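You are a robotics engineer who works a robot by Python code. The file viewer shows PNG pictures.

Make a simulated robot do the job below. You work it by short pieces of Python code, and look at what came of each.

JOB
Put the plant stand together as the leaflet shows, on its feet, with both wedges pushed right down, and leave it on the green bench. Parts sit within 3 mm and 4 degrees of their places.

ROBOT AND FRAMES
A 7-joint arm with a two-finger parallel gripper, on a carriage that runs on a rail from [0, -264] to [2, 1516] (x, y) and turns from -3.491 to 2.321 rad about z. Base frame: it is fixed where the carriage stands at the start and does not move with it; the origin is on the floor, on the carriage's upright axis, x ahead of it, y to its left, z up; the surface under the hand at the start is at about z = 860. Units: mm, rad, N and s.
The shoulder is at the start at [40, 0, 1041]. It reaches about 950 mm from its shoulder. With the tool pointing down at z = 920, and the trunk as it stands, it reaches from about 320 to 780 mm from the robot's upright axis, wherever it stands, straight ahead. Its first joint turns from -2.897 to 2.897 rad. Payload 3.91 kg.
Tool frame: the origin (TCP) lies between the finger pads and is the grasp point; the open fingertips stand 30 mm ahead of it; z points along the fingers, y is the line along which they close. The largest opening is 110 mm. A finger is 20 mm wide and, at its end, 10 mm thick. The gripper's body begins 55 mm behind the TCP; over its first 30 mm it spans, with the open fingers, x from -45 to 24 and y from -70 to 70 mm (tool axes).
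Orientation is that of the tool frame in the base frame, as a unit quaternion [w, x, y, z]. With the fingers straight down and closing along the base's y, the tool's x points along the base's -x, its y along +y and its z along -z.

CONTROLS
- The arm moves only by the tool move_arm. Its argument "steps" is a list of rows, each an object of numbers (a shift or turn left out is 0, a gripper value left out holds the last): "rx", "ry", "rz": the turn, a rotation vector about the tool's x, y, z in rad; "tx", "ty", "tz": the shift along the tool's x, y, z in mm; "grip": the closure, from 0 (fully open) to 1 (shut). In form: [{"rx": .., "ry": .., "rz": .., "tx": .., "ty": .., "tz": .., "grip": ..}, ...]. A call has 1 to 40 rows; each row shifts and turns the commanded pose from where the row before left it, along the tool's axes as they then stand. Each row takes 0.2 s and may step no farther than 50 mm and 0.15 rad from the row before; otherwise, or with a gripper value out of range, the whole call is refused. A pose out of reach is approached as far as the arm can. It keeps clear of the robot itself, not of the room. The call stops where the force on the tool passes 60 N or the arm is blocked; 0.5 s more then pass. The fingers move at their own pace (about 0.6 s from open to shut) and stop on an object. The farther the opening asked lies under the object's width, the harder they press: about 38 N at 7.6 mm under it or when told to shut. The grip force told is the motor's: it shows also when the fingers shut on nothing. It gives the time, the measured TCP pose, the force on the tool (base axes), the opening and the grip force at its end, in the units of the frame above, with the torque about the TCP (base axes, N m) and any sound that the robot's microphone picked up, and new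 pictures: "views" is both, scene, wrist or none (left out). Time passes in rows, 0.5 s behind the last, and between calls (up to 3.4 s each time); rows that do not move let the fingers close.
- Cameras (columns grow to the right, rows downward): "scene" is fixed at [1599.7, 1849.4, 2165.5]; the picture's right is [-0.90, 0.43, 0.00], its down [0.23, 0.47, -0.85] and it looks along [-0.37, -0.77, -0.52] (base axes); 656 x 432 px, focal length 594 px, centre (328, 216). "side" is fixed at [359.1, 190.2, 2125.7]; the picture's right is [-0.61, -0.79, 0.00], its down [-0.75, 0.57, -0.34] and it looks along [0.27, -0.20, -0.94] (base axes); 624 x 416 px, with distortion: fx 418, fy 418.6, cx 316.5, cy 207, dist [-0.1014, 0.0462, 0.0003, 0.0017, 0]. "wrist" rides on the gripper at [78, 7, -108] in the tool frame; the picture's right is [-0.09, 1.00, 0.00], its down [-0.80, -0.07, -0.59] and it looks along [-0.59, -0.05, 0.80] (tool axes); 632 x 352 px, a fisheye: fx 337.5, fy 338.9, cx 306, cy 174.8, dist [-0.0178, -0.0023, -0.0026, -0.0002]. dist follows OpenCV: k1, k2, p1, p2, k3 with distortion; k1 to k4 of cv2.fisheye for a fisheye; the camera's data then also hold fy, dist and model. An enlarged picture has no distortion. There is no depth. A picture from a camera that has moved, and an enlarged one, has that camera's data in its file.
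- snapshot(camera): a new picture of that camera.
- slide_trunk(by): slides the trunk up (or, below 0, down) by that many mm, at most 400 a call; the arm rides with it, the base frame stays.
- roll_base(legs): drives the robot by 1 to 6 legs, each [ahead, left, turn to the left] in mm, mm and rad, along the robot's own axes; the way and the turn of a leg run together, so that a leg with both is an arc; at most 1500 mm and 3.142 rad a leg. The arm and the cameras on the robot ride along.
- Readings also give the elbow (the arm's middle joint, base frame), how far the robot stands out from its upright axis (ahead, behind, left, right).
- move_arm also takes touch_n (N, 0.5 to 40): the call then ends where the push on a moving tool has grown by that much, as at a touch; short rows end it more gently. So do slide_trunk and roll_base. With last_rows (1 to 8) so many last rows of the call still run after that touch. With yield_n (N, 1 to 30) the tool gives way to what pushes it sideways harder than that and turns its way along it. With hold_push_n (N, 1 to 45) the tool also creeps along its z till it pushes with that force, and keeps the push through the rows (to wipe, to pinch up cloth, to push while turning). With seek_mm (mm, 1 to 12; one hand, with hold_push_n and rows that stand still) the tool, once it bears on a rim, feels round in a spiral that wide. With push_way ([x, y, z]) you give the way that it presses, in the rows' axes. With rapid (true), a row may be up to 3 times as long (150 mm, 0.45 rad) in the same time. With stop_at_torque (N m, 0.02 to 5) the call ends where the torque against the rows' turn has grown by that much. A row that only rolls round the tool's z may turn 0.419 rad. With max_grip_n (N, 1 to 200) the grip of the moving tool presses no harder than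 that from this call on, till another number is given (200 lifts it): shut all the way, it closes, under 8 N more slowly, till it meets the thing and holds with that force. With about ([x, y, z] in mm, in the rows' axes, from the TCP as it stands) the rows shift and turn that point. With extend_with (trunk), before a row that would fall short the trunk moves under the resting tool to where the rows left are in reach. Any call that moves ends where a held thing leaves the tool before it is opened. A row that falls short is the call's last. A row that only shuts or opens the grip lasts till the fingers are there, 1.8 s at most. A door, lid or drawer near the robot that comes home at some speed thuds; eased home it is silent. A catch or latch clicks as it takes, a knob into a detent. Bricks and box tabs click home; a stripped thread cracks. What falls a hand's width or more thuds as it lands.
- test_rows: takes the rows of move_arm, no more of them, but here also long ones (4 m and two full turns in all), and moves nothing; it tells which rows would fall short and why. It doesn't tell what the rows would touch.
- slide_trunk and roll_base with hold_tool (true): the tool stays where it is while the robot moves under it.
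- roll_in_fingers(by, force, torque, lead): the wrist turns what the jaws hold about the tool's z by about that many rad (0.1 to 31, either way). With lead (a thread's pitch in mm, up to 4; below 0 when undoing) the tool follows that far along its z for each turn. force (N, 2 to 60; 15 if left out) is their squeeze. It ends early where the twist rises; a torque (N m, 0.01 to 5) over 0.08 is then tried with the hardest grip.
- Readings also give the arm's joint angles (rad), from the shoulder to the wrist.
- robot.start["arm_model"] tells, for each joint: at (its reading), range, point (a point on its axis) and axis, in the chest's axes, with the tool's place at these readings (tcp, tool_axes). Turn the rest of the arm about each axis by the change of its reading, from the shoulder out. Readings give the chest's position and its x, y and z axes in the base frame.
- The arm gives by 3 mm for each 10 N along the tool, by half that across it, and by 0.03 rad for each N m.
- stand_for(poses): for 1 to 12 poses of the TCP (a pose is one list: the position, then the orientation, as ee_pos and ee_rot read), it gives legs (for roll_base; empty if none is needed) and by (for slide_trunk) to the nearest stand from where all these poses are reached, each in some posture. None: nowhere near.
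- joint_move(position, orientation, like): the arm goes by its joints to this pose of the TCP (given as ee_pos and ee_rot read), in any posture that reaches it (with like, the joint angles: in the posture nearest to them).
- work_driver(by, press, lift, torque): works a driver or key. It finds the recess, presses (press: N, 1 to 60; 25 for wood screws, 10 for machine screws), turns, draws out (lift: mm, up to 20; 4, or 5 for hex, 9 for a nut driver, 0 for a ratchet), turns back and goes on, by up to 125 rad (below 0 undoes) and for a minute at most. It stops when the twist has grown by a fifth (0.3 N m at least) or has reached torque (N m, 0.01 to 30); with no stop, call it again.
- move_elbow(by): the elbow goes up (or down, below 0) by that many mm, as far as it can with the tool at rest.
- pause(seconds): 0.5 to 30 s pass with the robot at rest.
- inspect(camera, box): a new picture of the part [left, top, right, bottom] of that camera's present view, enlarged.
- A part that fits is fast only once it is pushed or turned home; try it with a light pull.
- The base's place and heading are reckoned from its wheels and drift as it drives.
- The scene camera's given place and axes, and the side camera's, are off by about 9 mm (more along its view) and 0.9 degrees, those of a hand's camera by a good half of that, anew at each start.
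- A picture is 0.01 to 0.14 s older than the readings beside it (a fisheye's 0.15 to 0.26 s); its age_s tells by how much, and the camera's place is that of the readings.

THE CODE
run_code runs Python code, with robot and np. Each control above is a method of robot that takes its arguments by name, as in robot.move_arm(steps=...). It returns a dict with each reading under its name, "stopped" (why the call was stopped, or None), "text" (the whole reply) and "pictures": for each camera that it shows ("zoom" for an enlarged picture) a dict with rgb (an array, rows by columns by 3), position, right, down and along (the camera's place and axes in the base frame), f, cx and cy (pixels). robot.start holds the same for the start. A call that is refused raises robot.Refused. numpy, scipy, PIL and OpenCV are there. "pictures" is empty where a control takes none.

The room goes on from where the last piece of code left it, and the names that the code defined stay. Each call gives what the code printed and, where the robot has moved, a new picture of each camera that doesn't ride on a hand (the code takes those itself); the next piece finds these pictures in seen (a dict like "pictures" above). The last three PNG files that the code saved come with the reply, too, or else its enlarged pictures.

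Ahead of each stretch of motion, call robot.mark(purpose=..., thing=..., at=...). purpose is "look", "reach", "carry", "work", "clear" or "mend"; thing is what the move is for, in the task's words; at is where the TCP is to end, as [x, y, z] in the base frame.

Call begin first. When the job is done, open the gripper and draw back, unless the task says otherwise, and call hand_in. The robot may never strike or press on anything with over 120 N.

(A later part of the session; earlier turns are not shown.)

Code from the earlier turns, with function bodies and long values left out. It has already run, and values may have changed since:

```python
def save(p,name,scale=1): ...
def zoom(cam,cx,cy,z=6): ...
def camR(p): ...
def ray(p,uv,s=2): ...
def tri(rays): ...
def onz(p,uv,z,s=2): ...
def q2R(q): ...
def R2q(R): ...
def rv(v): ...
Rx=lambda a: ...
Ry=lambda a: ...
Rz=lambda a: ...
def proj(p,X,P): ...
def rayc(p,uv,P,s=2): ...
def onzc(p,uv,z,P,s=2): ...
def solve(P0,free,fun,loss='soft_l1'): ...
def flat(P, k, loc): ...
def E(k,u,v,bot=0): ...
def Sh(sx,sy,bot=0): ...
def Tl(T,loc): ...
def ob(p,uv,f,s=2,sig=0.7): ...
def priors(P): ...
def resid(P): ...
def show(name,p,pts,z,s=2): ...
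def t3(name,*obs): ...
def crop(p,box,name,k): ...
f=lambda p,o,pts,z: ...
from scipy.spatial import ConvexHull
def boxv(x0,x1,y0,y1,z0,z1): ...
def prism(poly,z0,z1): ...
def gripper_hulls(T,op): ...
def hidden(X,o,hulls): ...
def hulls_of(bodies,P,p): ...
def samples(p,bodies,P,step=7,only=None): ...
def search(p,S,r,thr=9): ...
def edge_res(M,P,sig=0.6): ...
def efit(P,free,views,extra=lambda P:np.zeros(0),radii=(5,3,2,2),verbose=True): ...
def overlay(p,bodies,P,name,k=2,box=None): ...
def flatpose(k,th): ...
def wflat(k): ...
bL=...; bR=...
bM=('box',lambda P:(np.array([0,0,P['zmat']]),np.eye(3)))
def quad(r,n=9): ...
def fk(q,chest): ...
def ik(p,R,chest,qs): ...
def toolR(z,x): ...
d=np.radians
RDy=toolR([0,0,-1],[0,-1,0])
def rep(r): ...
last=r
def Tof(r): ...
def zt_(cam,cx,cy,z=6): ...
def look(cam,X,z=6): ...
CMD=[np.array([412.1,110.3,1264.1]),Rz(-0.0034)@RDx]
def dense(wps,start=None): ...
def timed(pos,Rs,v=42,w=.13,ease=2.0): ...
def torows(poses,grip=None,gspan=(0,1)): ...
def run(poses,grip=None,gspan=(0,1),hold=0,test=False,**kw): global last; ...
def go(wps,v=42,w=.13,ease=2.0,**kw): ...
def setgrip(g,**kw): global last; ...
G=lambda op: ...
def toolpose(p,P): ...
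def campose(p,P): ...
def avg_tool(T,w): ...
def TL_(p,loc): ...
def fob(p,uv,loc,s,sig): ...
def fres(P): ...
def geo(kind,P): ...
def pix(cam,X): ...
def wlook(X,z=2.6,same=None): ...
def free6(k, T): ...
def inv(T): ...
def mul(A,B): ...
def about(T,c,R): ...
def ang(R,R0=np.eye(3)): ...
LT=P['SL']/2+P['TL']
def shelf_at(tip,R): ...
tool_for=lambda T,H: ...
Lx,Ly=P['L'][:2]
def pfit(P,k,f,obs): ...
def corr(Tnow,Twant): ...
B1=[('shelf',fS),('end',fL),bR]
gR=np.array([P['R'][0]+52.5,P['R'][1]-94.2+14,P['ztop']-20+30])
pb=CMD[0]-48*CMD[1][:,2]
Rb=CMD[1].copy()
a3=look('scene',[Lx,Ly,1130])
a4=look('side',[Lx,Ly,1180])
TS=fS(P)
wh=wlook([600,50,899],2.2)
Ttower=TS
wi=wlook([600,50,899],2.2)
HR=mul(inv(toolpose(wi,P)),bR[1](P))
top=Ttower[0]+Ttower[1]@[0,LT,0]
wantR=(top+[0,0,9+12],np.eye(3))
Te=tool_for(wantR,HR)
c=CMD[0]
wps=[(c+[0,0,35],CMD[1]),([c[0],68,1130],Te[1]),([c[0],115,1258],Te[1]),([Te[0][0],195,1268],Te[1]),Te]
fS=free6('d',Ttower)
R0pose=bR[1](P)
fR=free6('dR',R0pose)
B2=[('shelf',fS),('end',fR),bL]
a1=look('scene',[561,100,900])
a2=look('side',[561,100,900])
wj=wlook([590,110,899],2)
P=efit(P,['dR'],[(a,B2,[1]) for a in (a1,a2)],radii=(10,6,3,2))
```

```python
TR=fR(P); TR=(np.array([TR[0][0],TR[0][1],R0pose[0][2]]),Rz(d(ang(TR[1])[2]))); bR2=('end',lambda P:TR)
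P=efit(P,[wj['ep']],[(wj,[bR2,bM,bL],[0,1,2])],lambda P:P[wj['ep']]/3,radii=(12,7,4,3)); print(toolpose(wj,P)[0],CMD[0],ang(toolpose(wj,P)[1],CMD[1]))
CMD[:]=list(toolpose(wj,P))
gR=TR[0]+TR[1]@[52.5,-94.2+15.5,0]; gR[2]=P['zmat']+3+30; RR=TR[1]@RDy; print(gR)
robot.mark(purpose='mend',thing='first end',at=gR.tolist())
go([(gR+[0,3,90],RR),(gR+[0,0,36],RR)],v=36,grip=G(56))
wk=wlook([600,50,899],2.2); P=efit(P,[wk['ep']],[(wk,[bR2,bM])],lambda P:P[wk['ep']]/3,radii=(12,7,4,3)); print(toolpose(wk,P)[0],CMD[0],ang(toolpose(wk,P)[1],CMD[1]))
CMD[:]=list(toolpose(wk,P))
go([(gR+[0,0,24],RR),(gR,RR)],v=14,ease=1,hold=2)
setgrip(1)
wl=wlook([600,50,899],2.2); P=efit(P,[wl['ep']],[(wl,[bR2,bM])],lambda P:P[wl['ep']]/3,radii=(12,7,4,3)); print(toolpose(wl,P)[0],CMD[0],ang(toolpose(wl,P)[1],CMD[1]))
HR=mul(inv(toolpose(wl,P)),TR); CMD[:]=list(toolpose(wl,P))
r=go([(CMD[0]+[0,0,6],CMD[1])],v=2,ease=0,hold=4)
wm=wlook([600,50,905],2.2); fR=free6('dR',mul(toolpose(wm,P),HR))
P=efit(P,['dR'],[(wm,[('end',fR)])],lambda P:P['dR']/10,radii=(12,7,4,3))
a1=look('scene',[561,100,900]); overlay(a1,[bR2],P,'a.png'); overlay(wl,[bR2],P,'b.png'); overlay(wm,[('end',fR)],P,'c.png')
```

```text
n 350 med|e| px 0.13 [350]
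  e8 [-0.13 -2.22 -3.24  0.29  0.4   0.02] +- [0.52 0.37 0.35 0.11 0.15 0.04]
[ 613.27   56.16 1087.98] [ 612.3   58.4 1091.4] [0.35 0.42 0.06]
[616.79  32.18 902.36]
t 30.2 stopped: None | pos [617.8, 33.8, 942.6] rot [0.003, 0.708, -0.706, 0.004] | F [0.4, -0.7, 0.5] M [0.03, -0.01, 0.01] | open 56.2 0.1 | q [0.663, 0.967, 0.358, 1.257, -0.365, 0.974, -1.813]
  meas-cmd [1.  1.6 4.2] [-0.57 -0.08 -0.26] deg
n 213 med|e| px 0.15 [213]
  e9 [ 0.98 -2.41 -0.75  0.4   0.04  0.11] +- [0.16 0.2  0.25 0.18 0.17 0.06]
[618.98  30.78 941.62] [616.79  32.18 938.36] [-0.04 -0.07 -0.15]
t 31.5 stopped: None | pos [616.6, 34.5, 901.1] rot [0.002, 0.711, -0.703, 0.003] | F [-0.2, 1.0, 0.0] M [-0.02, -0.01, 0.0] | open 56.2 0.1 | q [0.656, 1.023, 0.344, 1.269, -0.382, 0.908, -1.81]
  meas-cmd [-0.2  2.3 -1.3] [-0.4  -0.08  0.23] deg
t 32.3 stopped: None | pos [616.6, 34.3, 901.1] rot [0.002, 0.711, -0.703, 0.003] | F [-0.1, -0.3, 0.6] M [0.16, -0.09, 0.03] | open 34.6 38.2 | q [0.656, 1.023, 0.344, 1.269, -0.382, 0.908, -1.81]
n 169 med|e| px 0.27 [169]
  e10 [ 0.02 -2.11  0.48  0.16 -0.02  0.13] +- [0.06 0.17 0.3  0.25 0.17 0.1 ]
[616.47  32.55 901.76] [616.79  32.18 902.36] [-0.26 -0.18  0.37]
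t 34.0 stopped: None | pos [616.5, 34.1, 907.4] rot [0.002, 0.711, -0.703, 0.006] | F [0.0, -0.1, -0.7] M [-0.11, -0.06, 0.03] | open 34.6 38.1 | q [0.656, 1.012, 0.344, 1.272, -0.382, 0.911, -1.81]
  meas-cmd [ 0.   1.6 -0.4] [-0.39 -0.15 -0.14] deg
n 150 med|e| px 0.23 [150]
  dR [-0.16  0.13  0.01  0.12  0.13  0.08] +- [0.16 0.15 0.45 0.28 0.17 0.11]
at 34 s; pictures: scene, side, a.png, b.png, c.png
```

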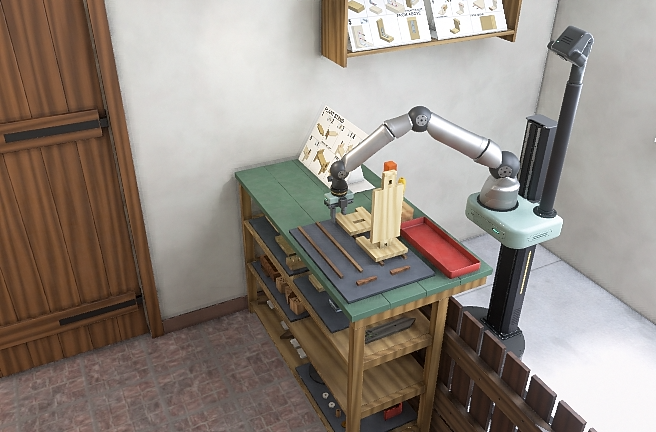

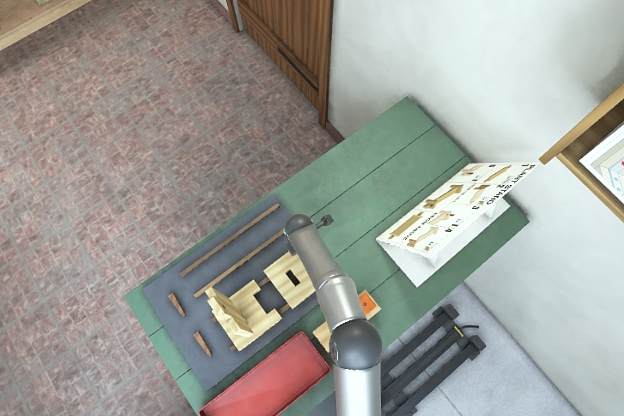

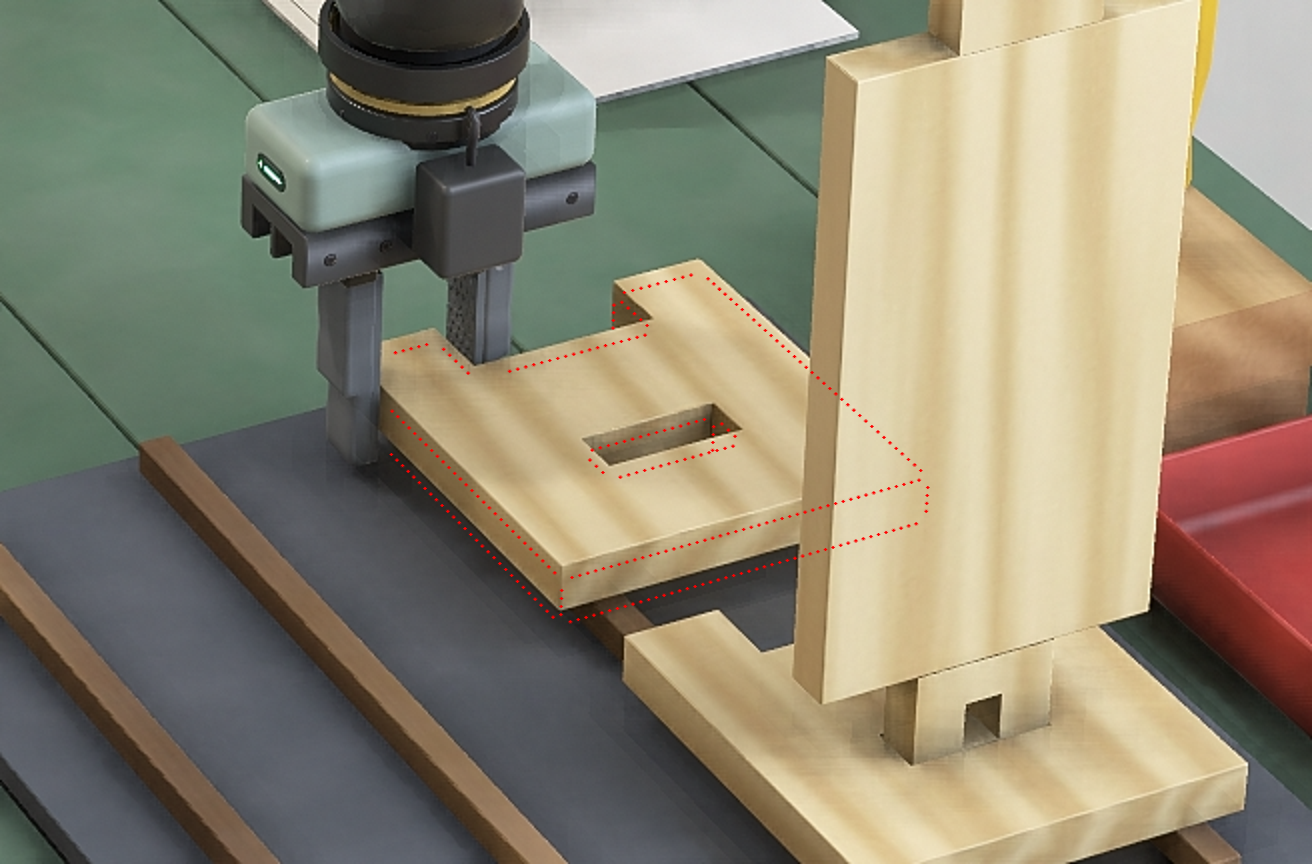

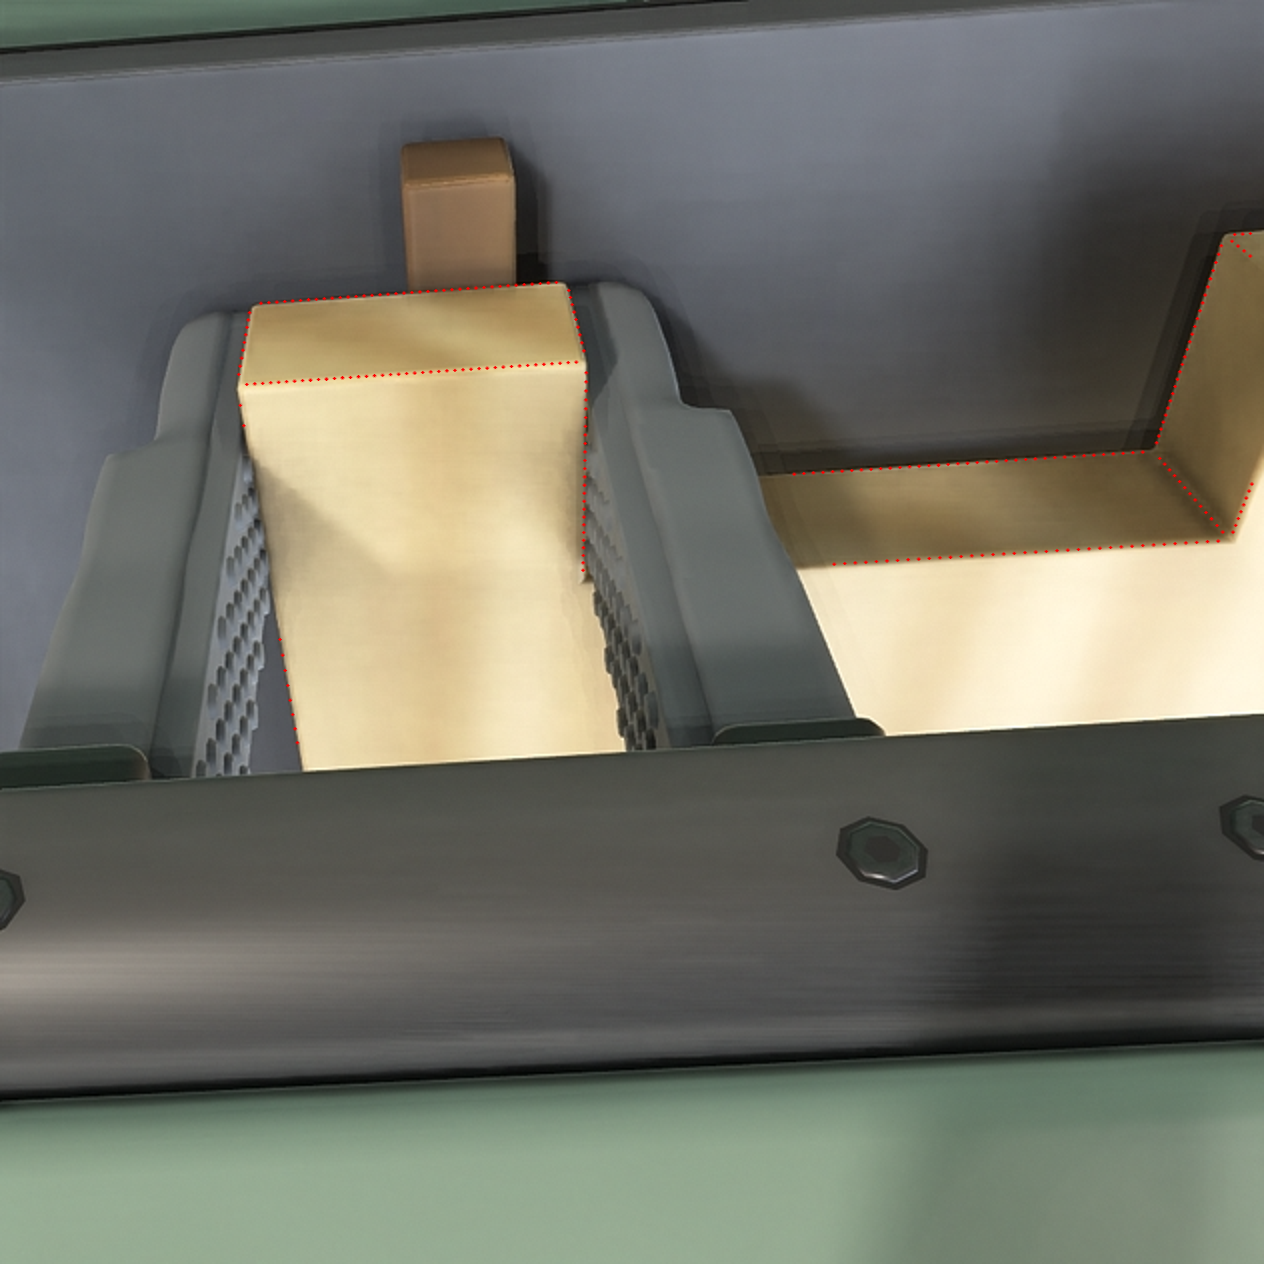

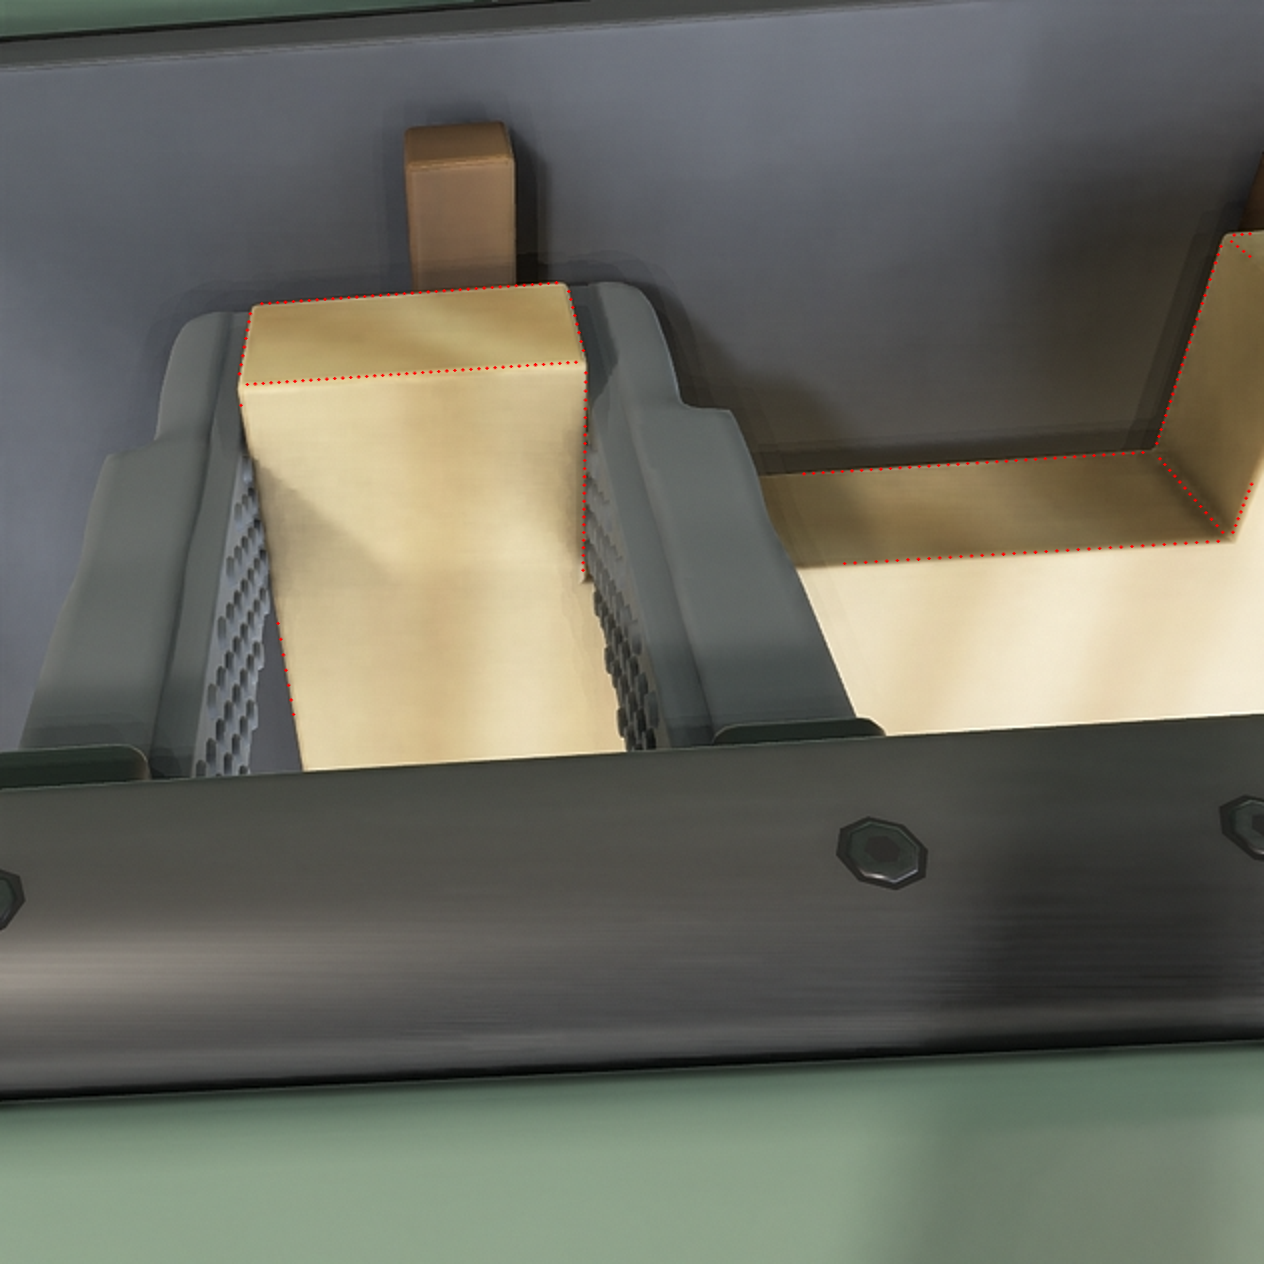

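```python
robot.mark(purpose='carry',thing='first end',at=(CMD[0]+[0,0,40]).tolist())
r=go([(CMD[0]+[0,0,40],CMD[1])],v=12,ease=2,hold=2)
if r['stopped'] is None:
    wm=wlook(mul(tuple(CMD),HR)[0]+[38,-62,9],2.2); fR=free6('dR',mul(toolpose(wm,P),HR))
    P=efit(P,['dR'],[(wm,[('end',fR)])],lambda P:P['dR']/10,radii=(12,7,4,3)); overlay(wm,[('end',fR)],P,'c.png')
```

```text
t 35.9 stopped: None | pos [616.3, 35.5, 948.3] rot [0.002, 0.711, -0.703, 0.006] | F [-0.3, -0.2, -1.4] M [-0.11, -0.04, -0.02] | open 34.6 38.0 | q [0.663, 0.949, 0.36, 1.276, -0.365, 0.97, -1.819]
  meas-cmd [-0.2  3.   0.5] [-0.39 -0.15 -0.14] deg
n 145 med|e| px 0.22 [145]
  dR [-0.15  0.25 -0.41 -0.17  0.31  0.05] +- [0.17 0.16 0.5  0.32 0.17 0.12]
at 36 s; pictures: scene, side, c.png
```

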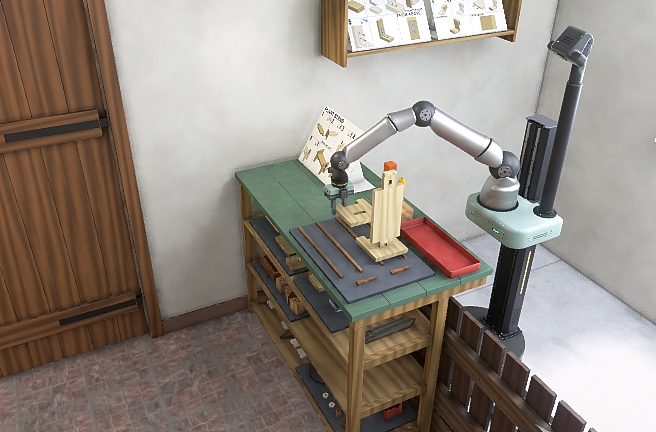

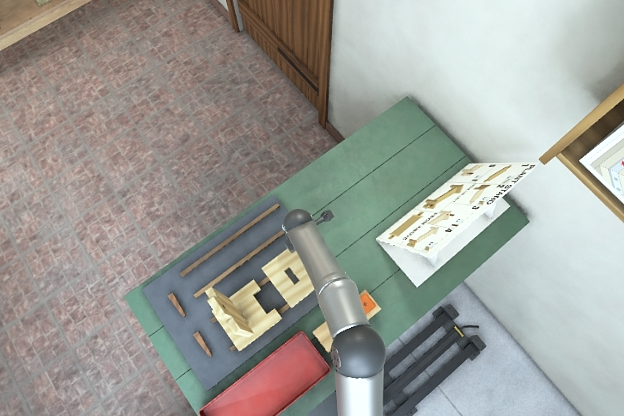

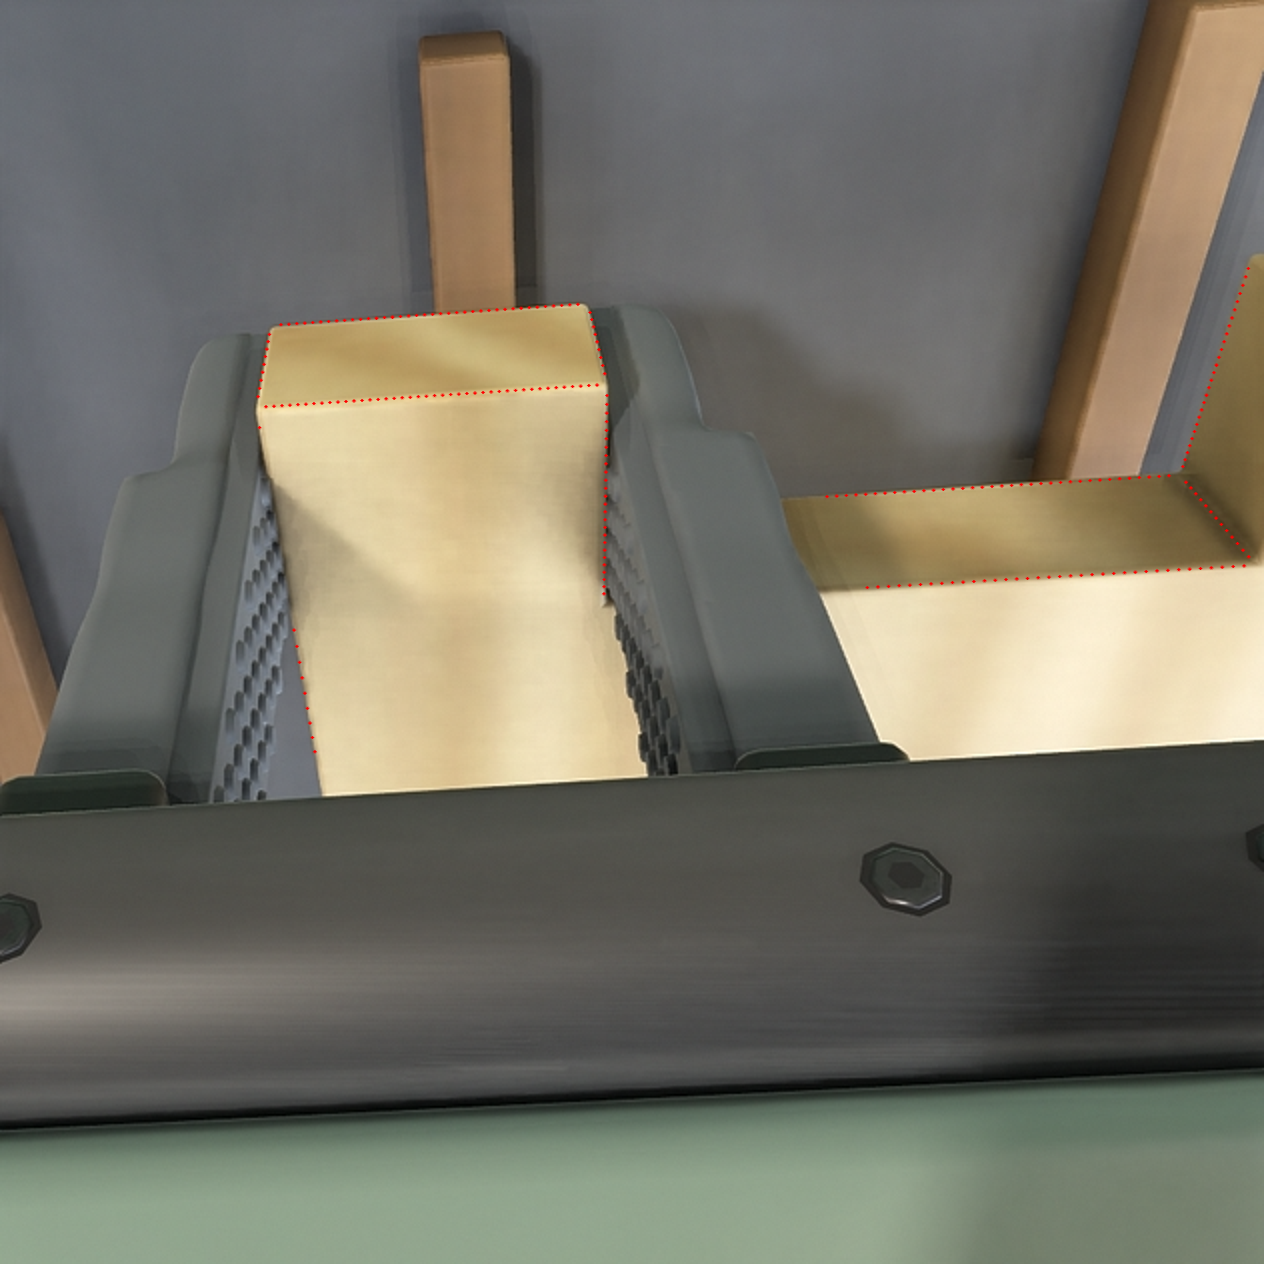

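```python
wantR=(top+[0,0,9+10],np.eye(3)); Te=tool_for(wantR,HR); c=CMD[0]; print(Te[0])
wps=[([c[0],62,1120],Te[1]),([c[0],112,1248],Te[1]),([Te[0][0],195,1256],Te[1]),Te]
robot.mark(purpose='carry',thing='first end',at=Te[0].tolist())
r=go(wps,v=26,ease=3,hold=1)
fR=free6('dR',wantR); fS=free6('d',Ttower); B2=[('shelf',fS),('end',fR),bL]
a1=look('scene',top+[0,-15,0]); a2=look('side',top+[0,-15,20],5)
overlay(a1,B2,P,'a.png'); overlay(a2,B2,P,'b.png')
```

```text
[ 612.84  219.39 1243.36]
t 40.7 stopped: None | pos [609.9, 222.2, 1246.1] rot [-0.001, 0.709, -0.706, 0.003] | F [0.7, -0.6, -2.0] M [-0.1, -0.1, 0.01] | open 34.6 37.6 | q [0.445, 0.532, 0.461, 1.169, -0.232, 1.485, -1.593]
  meas-cmd [-2.9  2.8  2.7] [ 0.1  -0.14 -0.13] deg
at 41 s; pictures: scene, side, a.png, b.png
```

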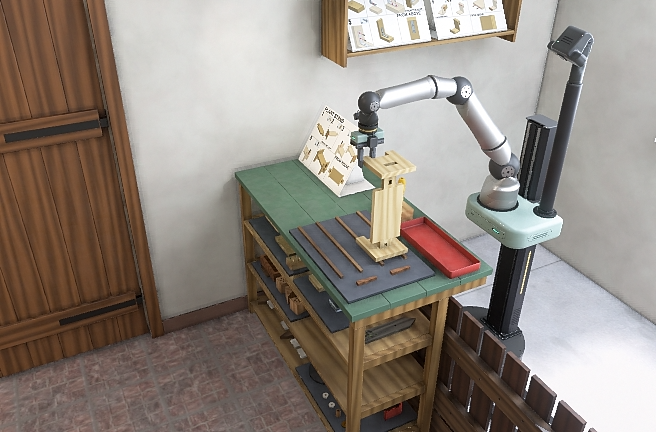

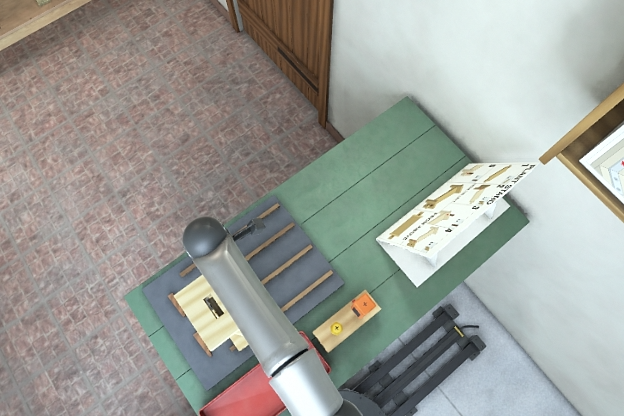

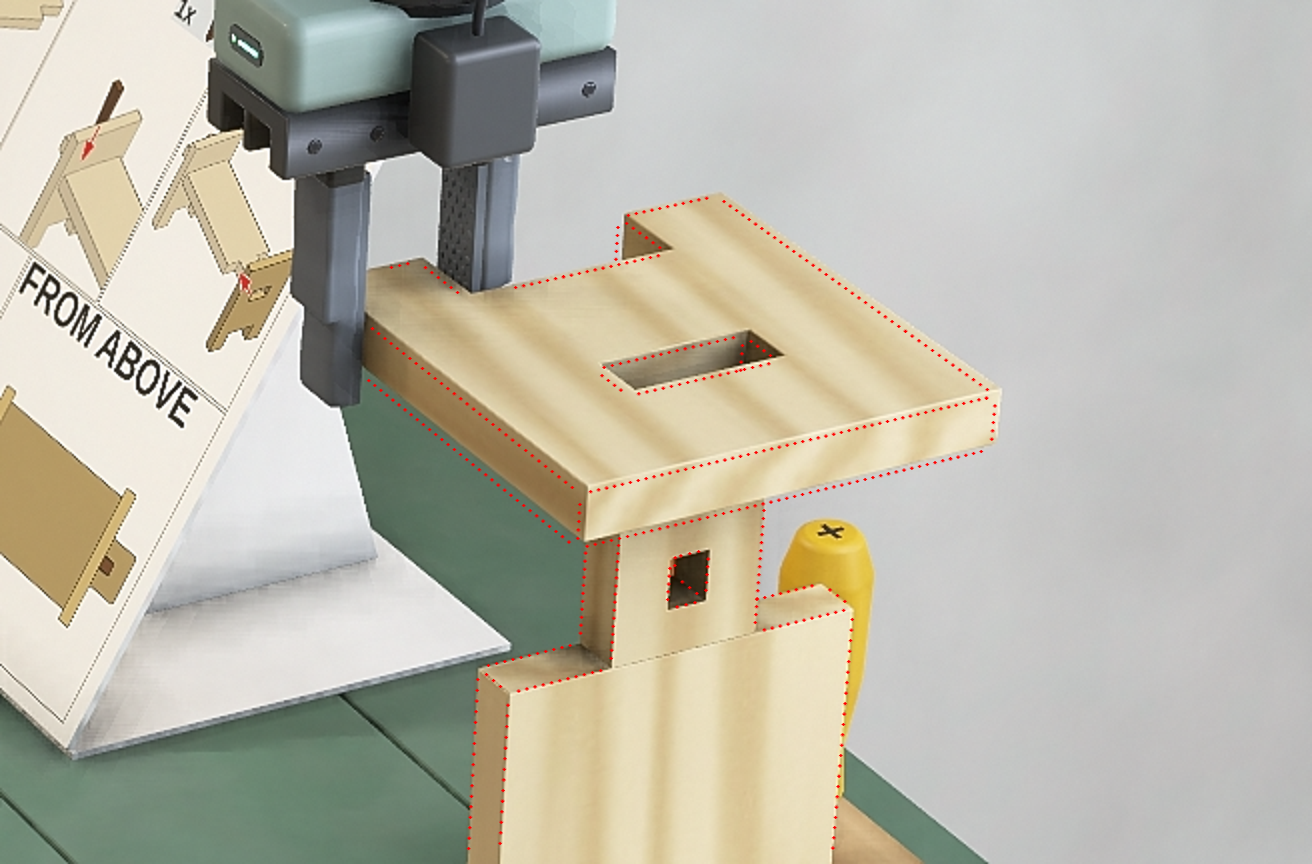

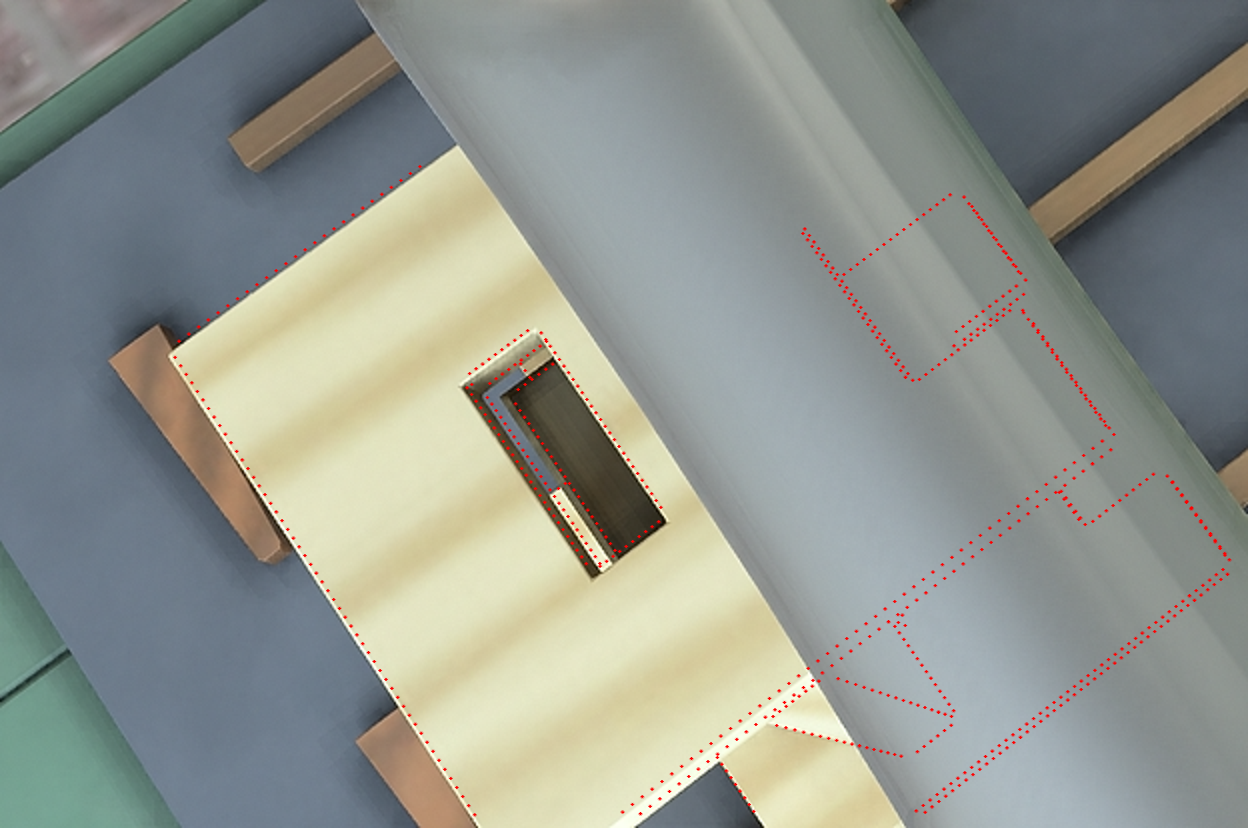

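```python
def tube(a,b,r):
    ax=(b-a)/np.linalg.norm(b-a); u=np.cross(ax,[.3,.5,.81]); u/=np.linalg.norm(u); v=np.cross(ax,u)
    return np.array([c+r*(np.cos(t)*u+np.sin(t)*v) for c in (a-ax*r*.8,b+ax*r*.8) for t in np.arange(10)*np.pi/5])
_hulls_of=hulls_of
def hulls_of(bodies,P,p):
    H=_hulls_of(bodies,P,p)
    if 'elbow' in p and p['cam']!='wrist':
        T=p['tool']; H+=[ConvexHull(tube(p['elbow'],T[0]-205*T[1][:,2],48)).equations,ConvexHull(tube(p['elbow'],p['sh'],52)).equations,ConvexHull(boxv(55,102,-16,28,-135,-90)@T[1].T+T[0]).equations]
    return H
def zt_(cam,cx,cy,z=6):
    p=zoom(cam,cx,cy,z); p['tool']=Tof(last); p['op']=last['opening']; p['elbow']=np.array(last['elbow']); p['sh']=np.array(last['chest position'])+[40,0,0]
    if cam=='wrist': p['soft']=2
    return p
def measR(want):
    global P
    fR=free6('dR',want); B2=[('shelf',fS),('end',fR),bL]
    a1=look('scene',top+[0,-15,-10]); a2=look('side',top+[0,15,20],5)
    P=efit(P,['dR'],[(a,B2,[1]) for a in (a1,a2)],radii=(6,4,3,2))
    T=fR(P); print('R-top',(T[0]-top).round(2),ang(T[1])); overlay(a1,B2,P,'a.png'); overlay(a2,B2,P,'b.png'); return T
Tn=measR(wantR)
want=(top+[0,0,9+3],np.eye(3)); Tc=corr(Tn,want)
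r=go([Tc],v=5,ease=1)
Tn=measR(want)
```

```text
n 309 med|e| px 0.18 [178, 131]
  dR [-1.61  0.58  1.91  0.4  -0.04  0.09] +- [0.05 0.03 0.05 0.06 0.06 0.04]
R-top [-1.61  0.58 20.91] [ 0.4  -0.04  0.09]
t 41.7 stopped: None | pos [613.3, 221.0, 1236.4] rot [0.006, 0.708, -0.706, 0.008] | F [-0.6, 0.2, -1.1] M [-0.12, -0.09, -0.01] | open 34.6 38.1 | q [0.44, 0.536, 0.454, 1.189, -0.246, 1.461, -1.588]
  meas-cmd [-1.   2.2  1.4] [-0.47 -0.03 -0.12] deg
n 293 med|e| px 0.17 [179, 114]
  dR [ 0.14 -0.91 -1.68 -0.38 -0.09  0.1 ] +- [0.05 0.03 0.05 0.06 0.07 0.04]
R-top [ 0.14 -0.91 10.32] [-0.38 -0.09  0.1 ]
at 42 s; pictures: scene, side, a.png, b.png
```

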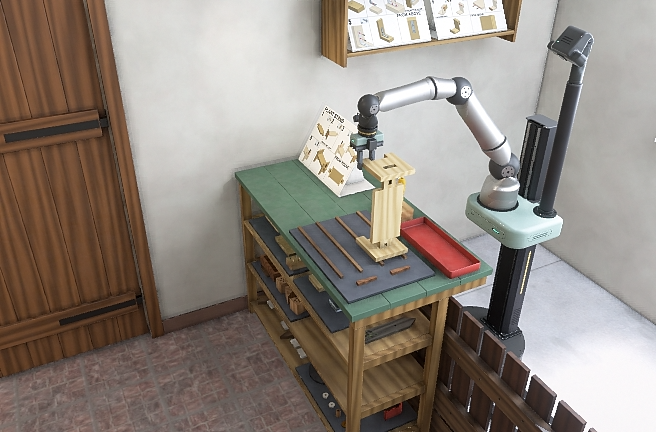

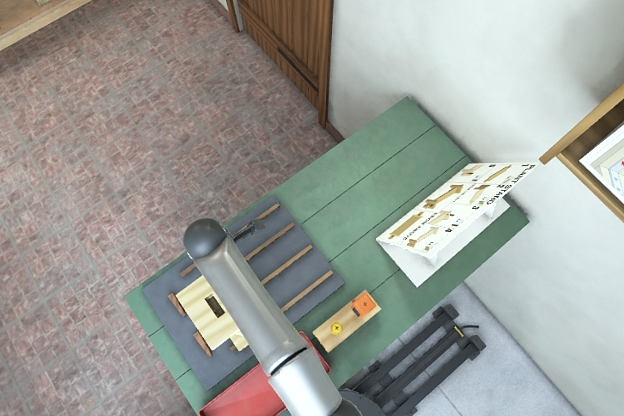

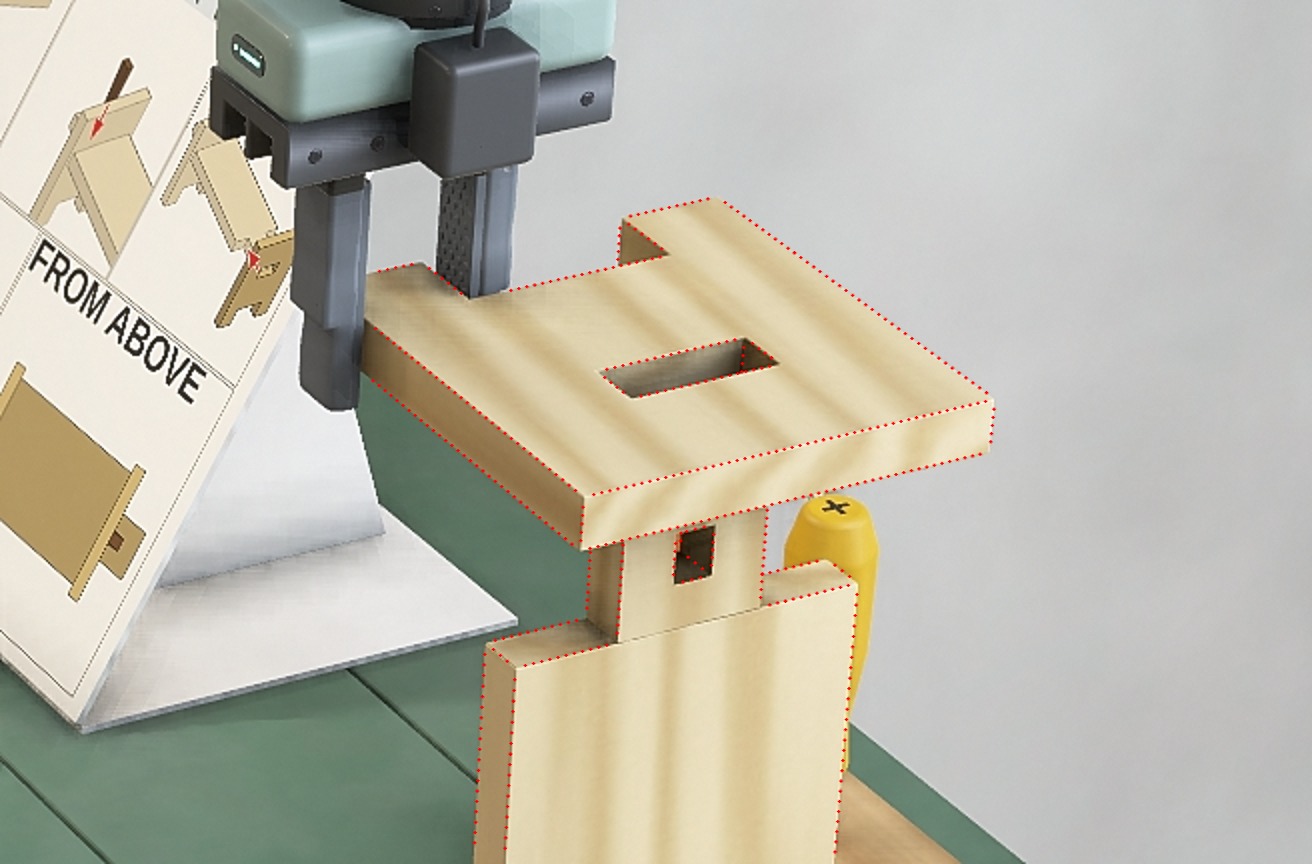

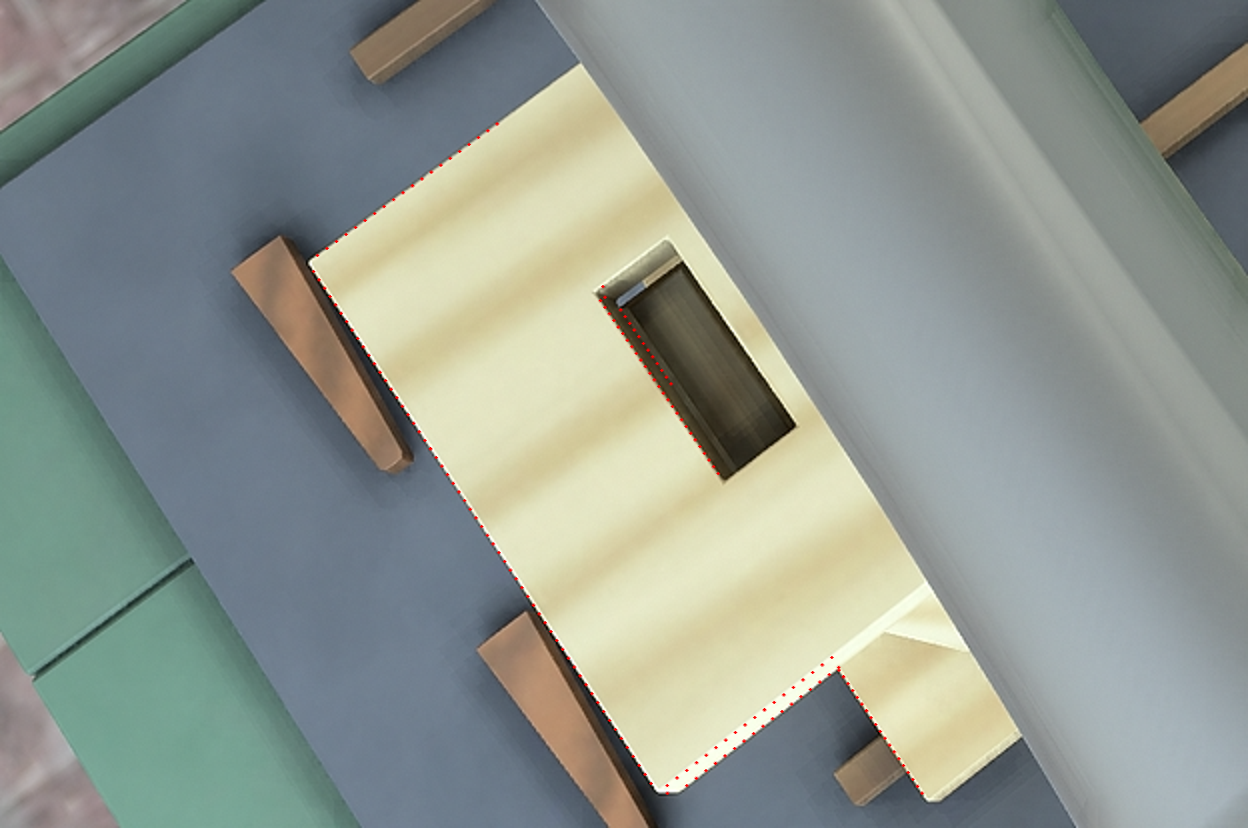

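```python
p0=CMD[0].copy(); R0_=CMD[1].copy()
poses=[(p0+[0,.8,-z],R0_) for z in (0.8,2.5,4.5,7,11,16,21,26,31,36,41,46,51,56,60,62,63.5,65)]
robot.mark(purpose='work',thing='first end',at=(p0+[0,.8,-63.5]).tolist())
r=run(poses,touch_n=5)
want=(top+[0,0,9-62],np.eye(3)); fR=free6('dR',want); fS=free6('d',Ttower); B2=[('shelf',fS),('end',fR),bL]
a1=look('scene',top+[0,-15,-60]); a2=look('side',top+[0,15,-30],5); a3=look('scene',[Lx,Ly,960])
P=efit(P,['dR','d'],[(a,B2,[0,1]) for a in (a1,a2,a3)],radii=(6,4,3,2))
rel=mul(inv(fS(P)),fR(P)); print('end in shelf frame',rel[0],ang(rel[1],Rx(-np.pi/2)))
overlay(a1,B2,P,'a.png'); overlay(a2,B2,P,'b.png')
```

```text
t 45.7 stopped: None | pos [613.3, 221.9, 1171.8] rot [0.003, 0.709, -0.705, 0.003] | F [0.0, -0.1, 1.4] M [0.16, 0.05, 0.01] | open 34.6 37.9 | q [0.471, 0.569, 0.48, 1.325, -0.269, 1.311, -1.56]
  meas-cmd [-1.   2.3  1.8] [0.18 0.14 0.04] deg
n 526 med|e| px 0.2 [262, 111, 153]
  dR [0.94 0.52 0.32 0.07 0.21 0.13] +- [0.05 0.04 0.06 0.06 0.07 0.05]
  d [ 1.03  1.33  1.01 -0.31  0.18  0.41] +- [0.14 0.2  0.12 0.07 0.05 0.06]
end in shelf frame [ -0.46 118.36   1.55] [ 0.27 -0.23 -0.01]
at 46 s; pictures: scene, side, a.png, b.png
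```

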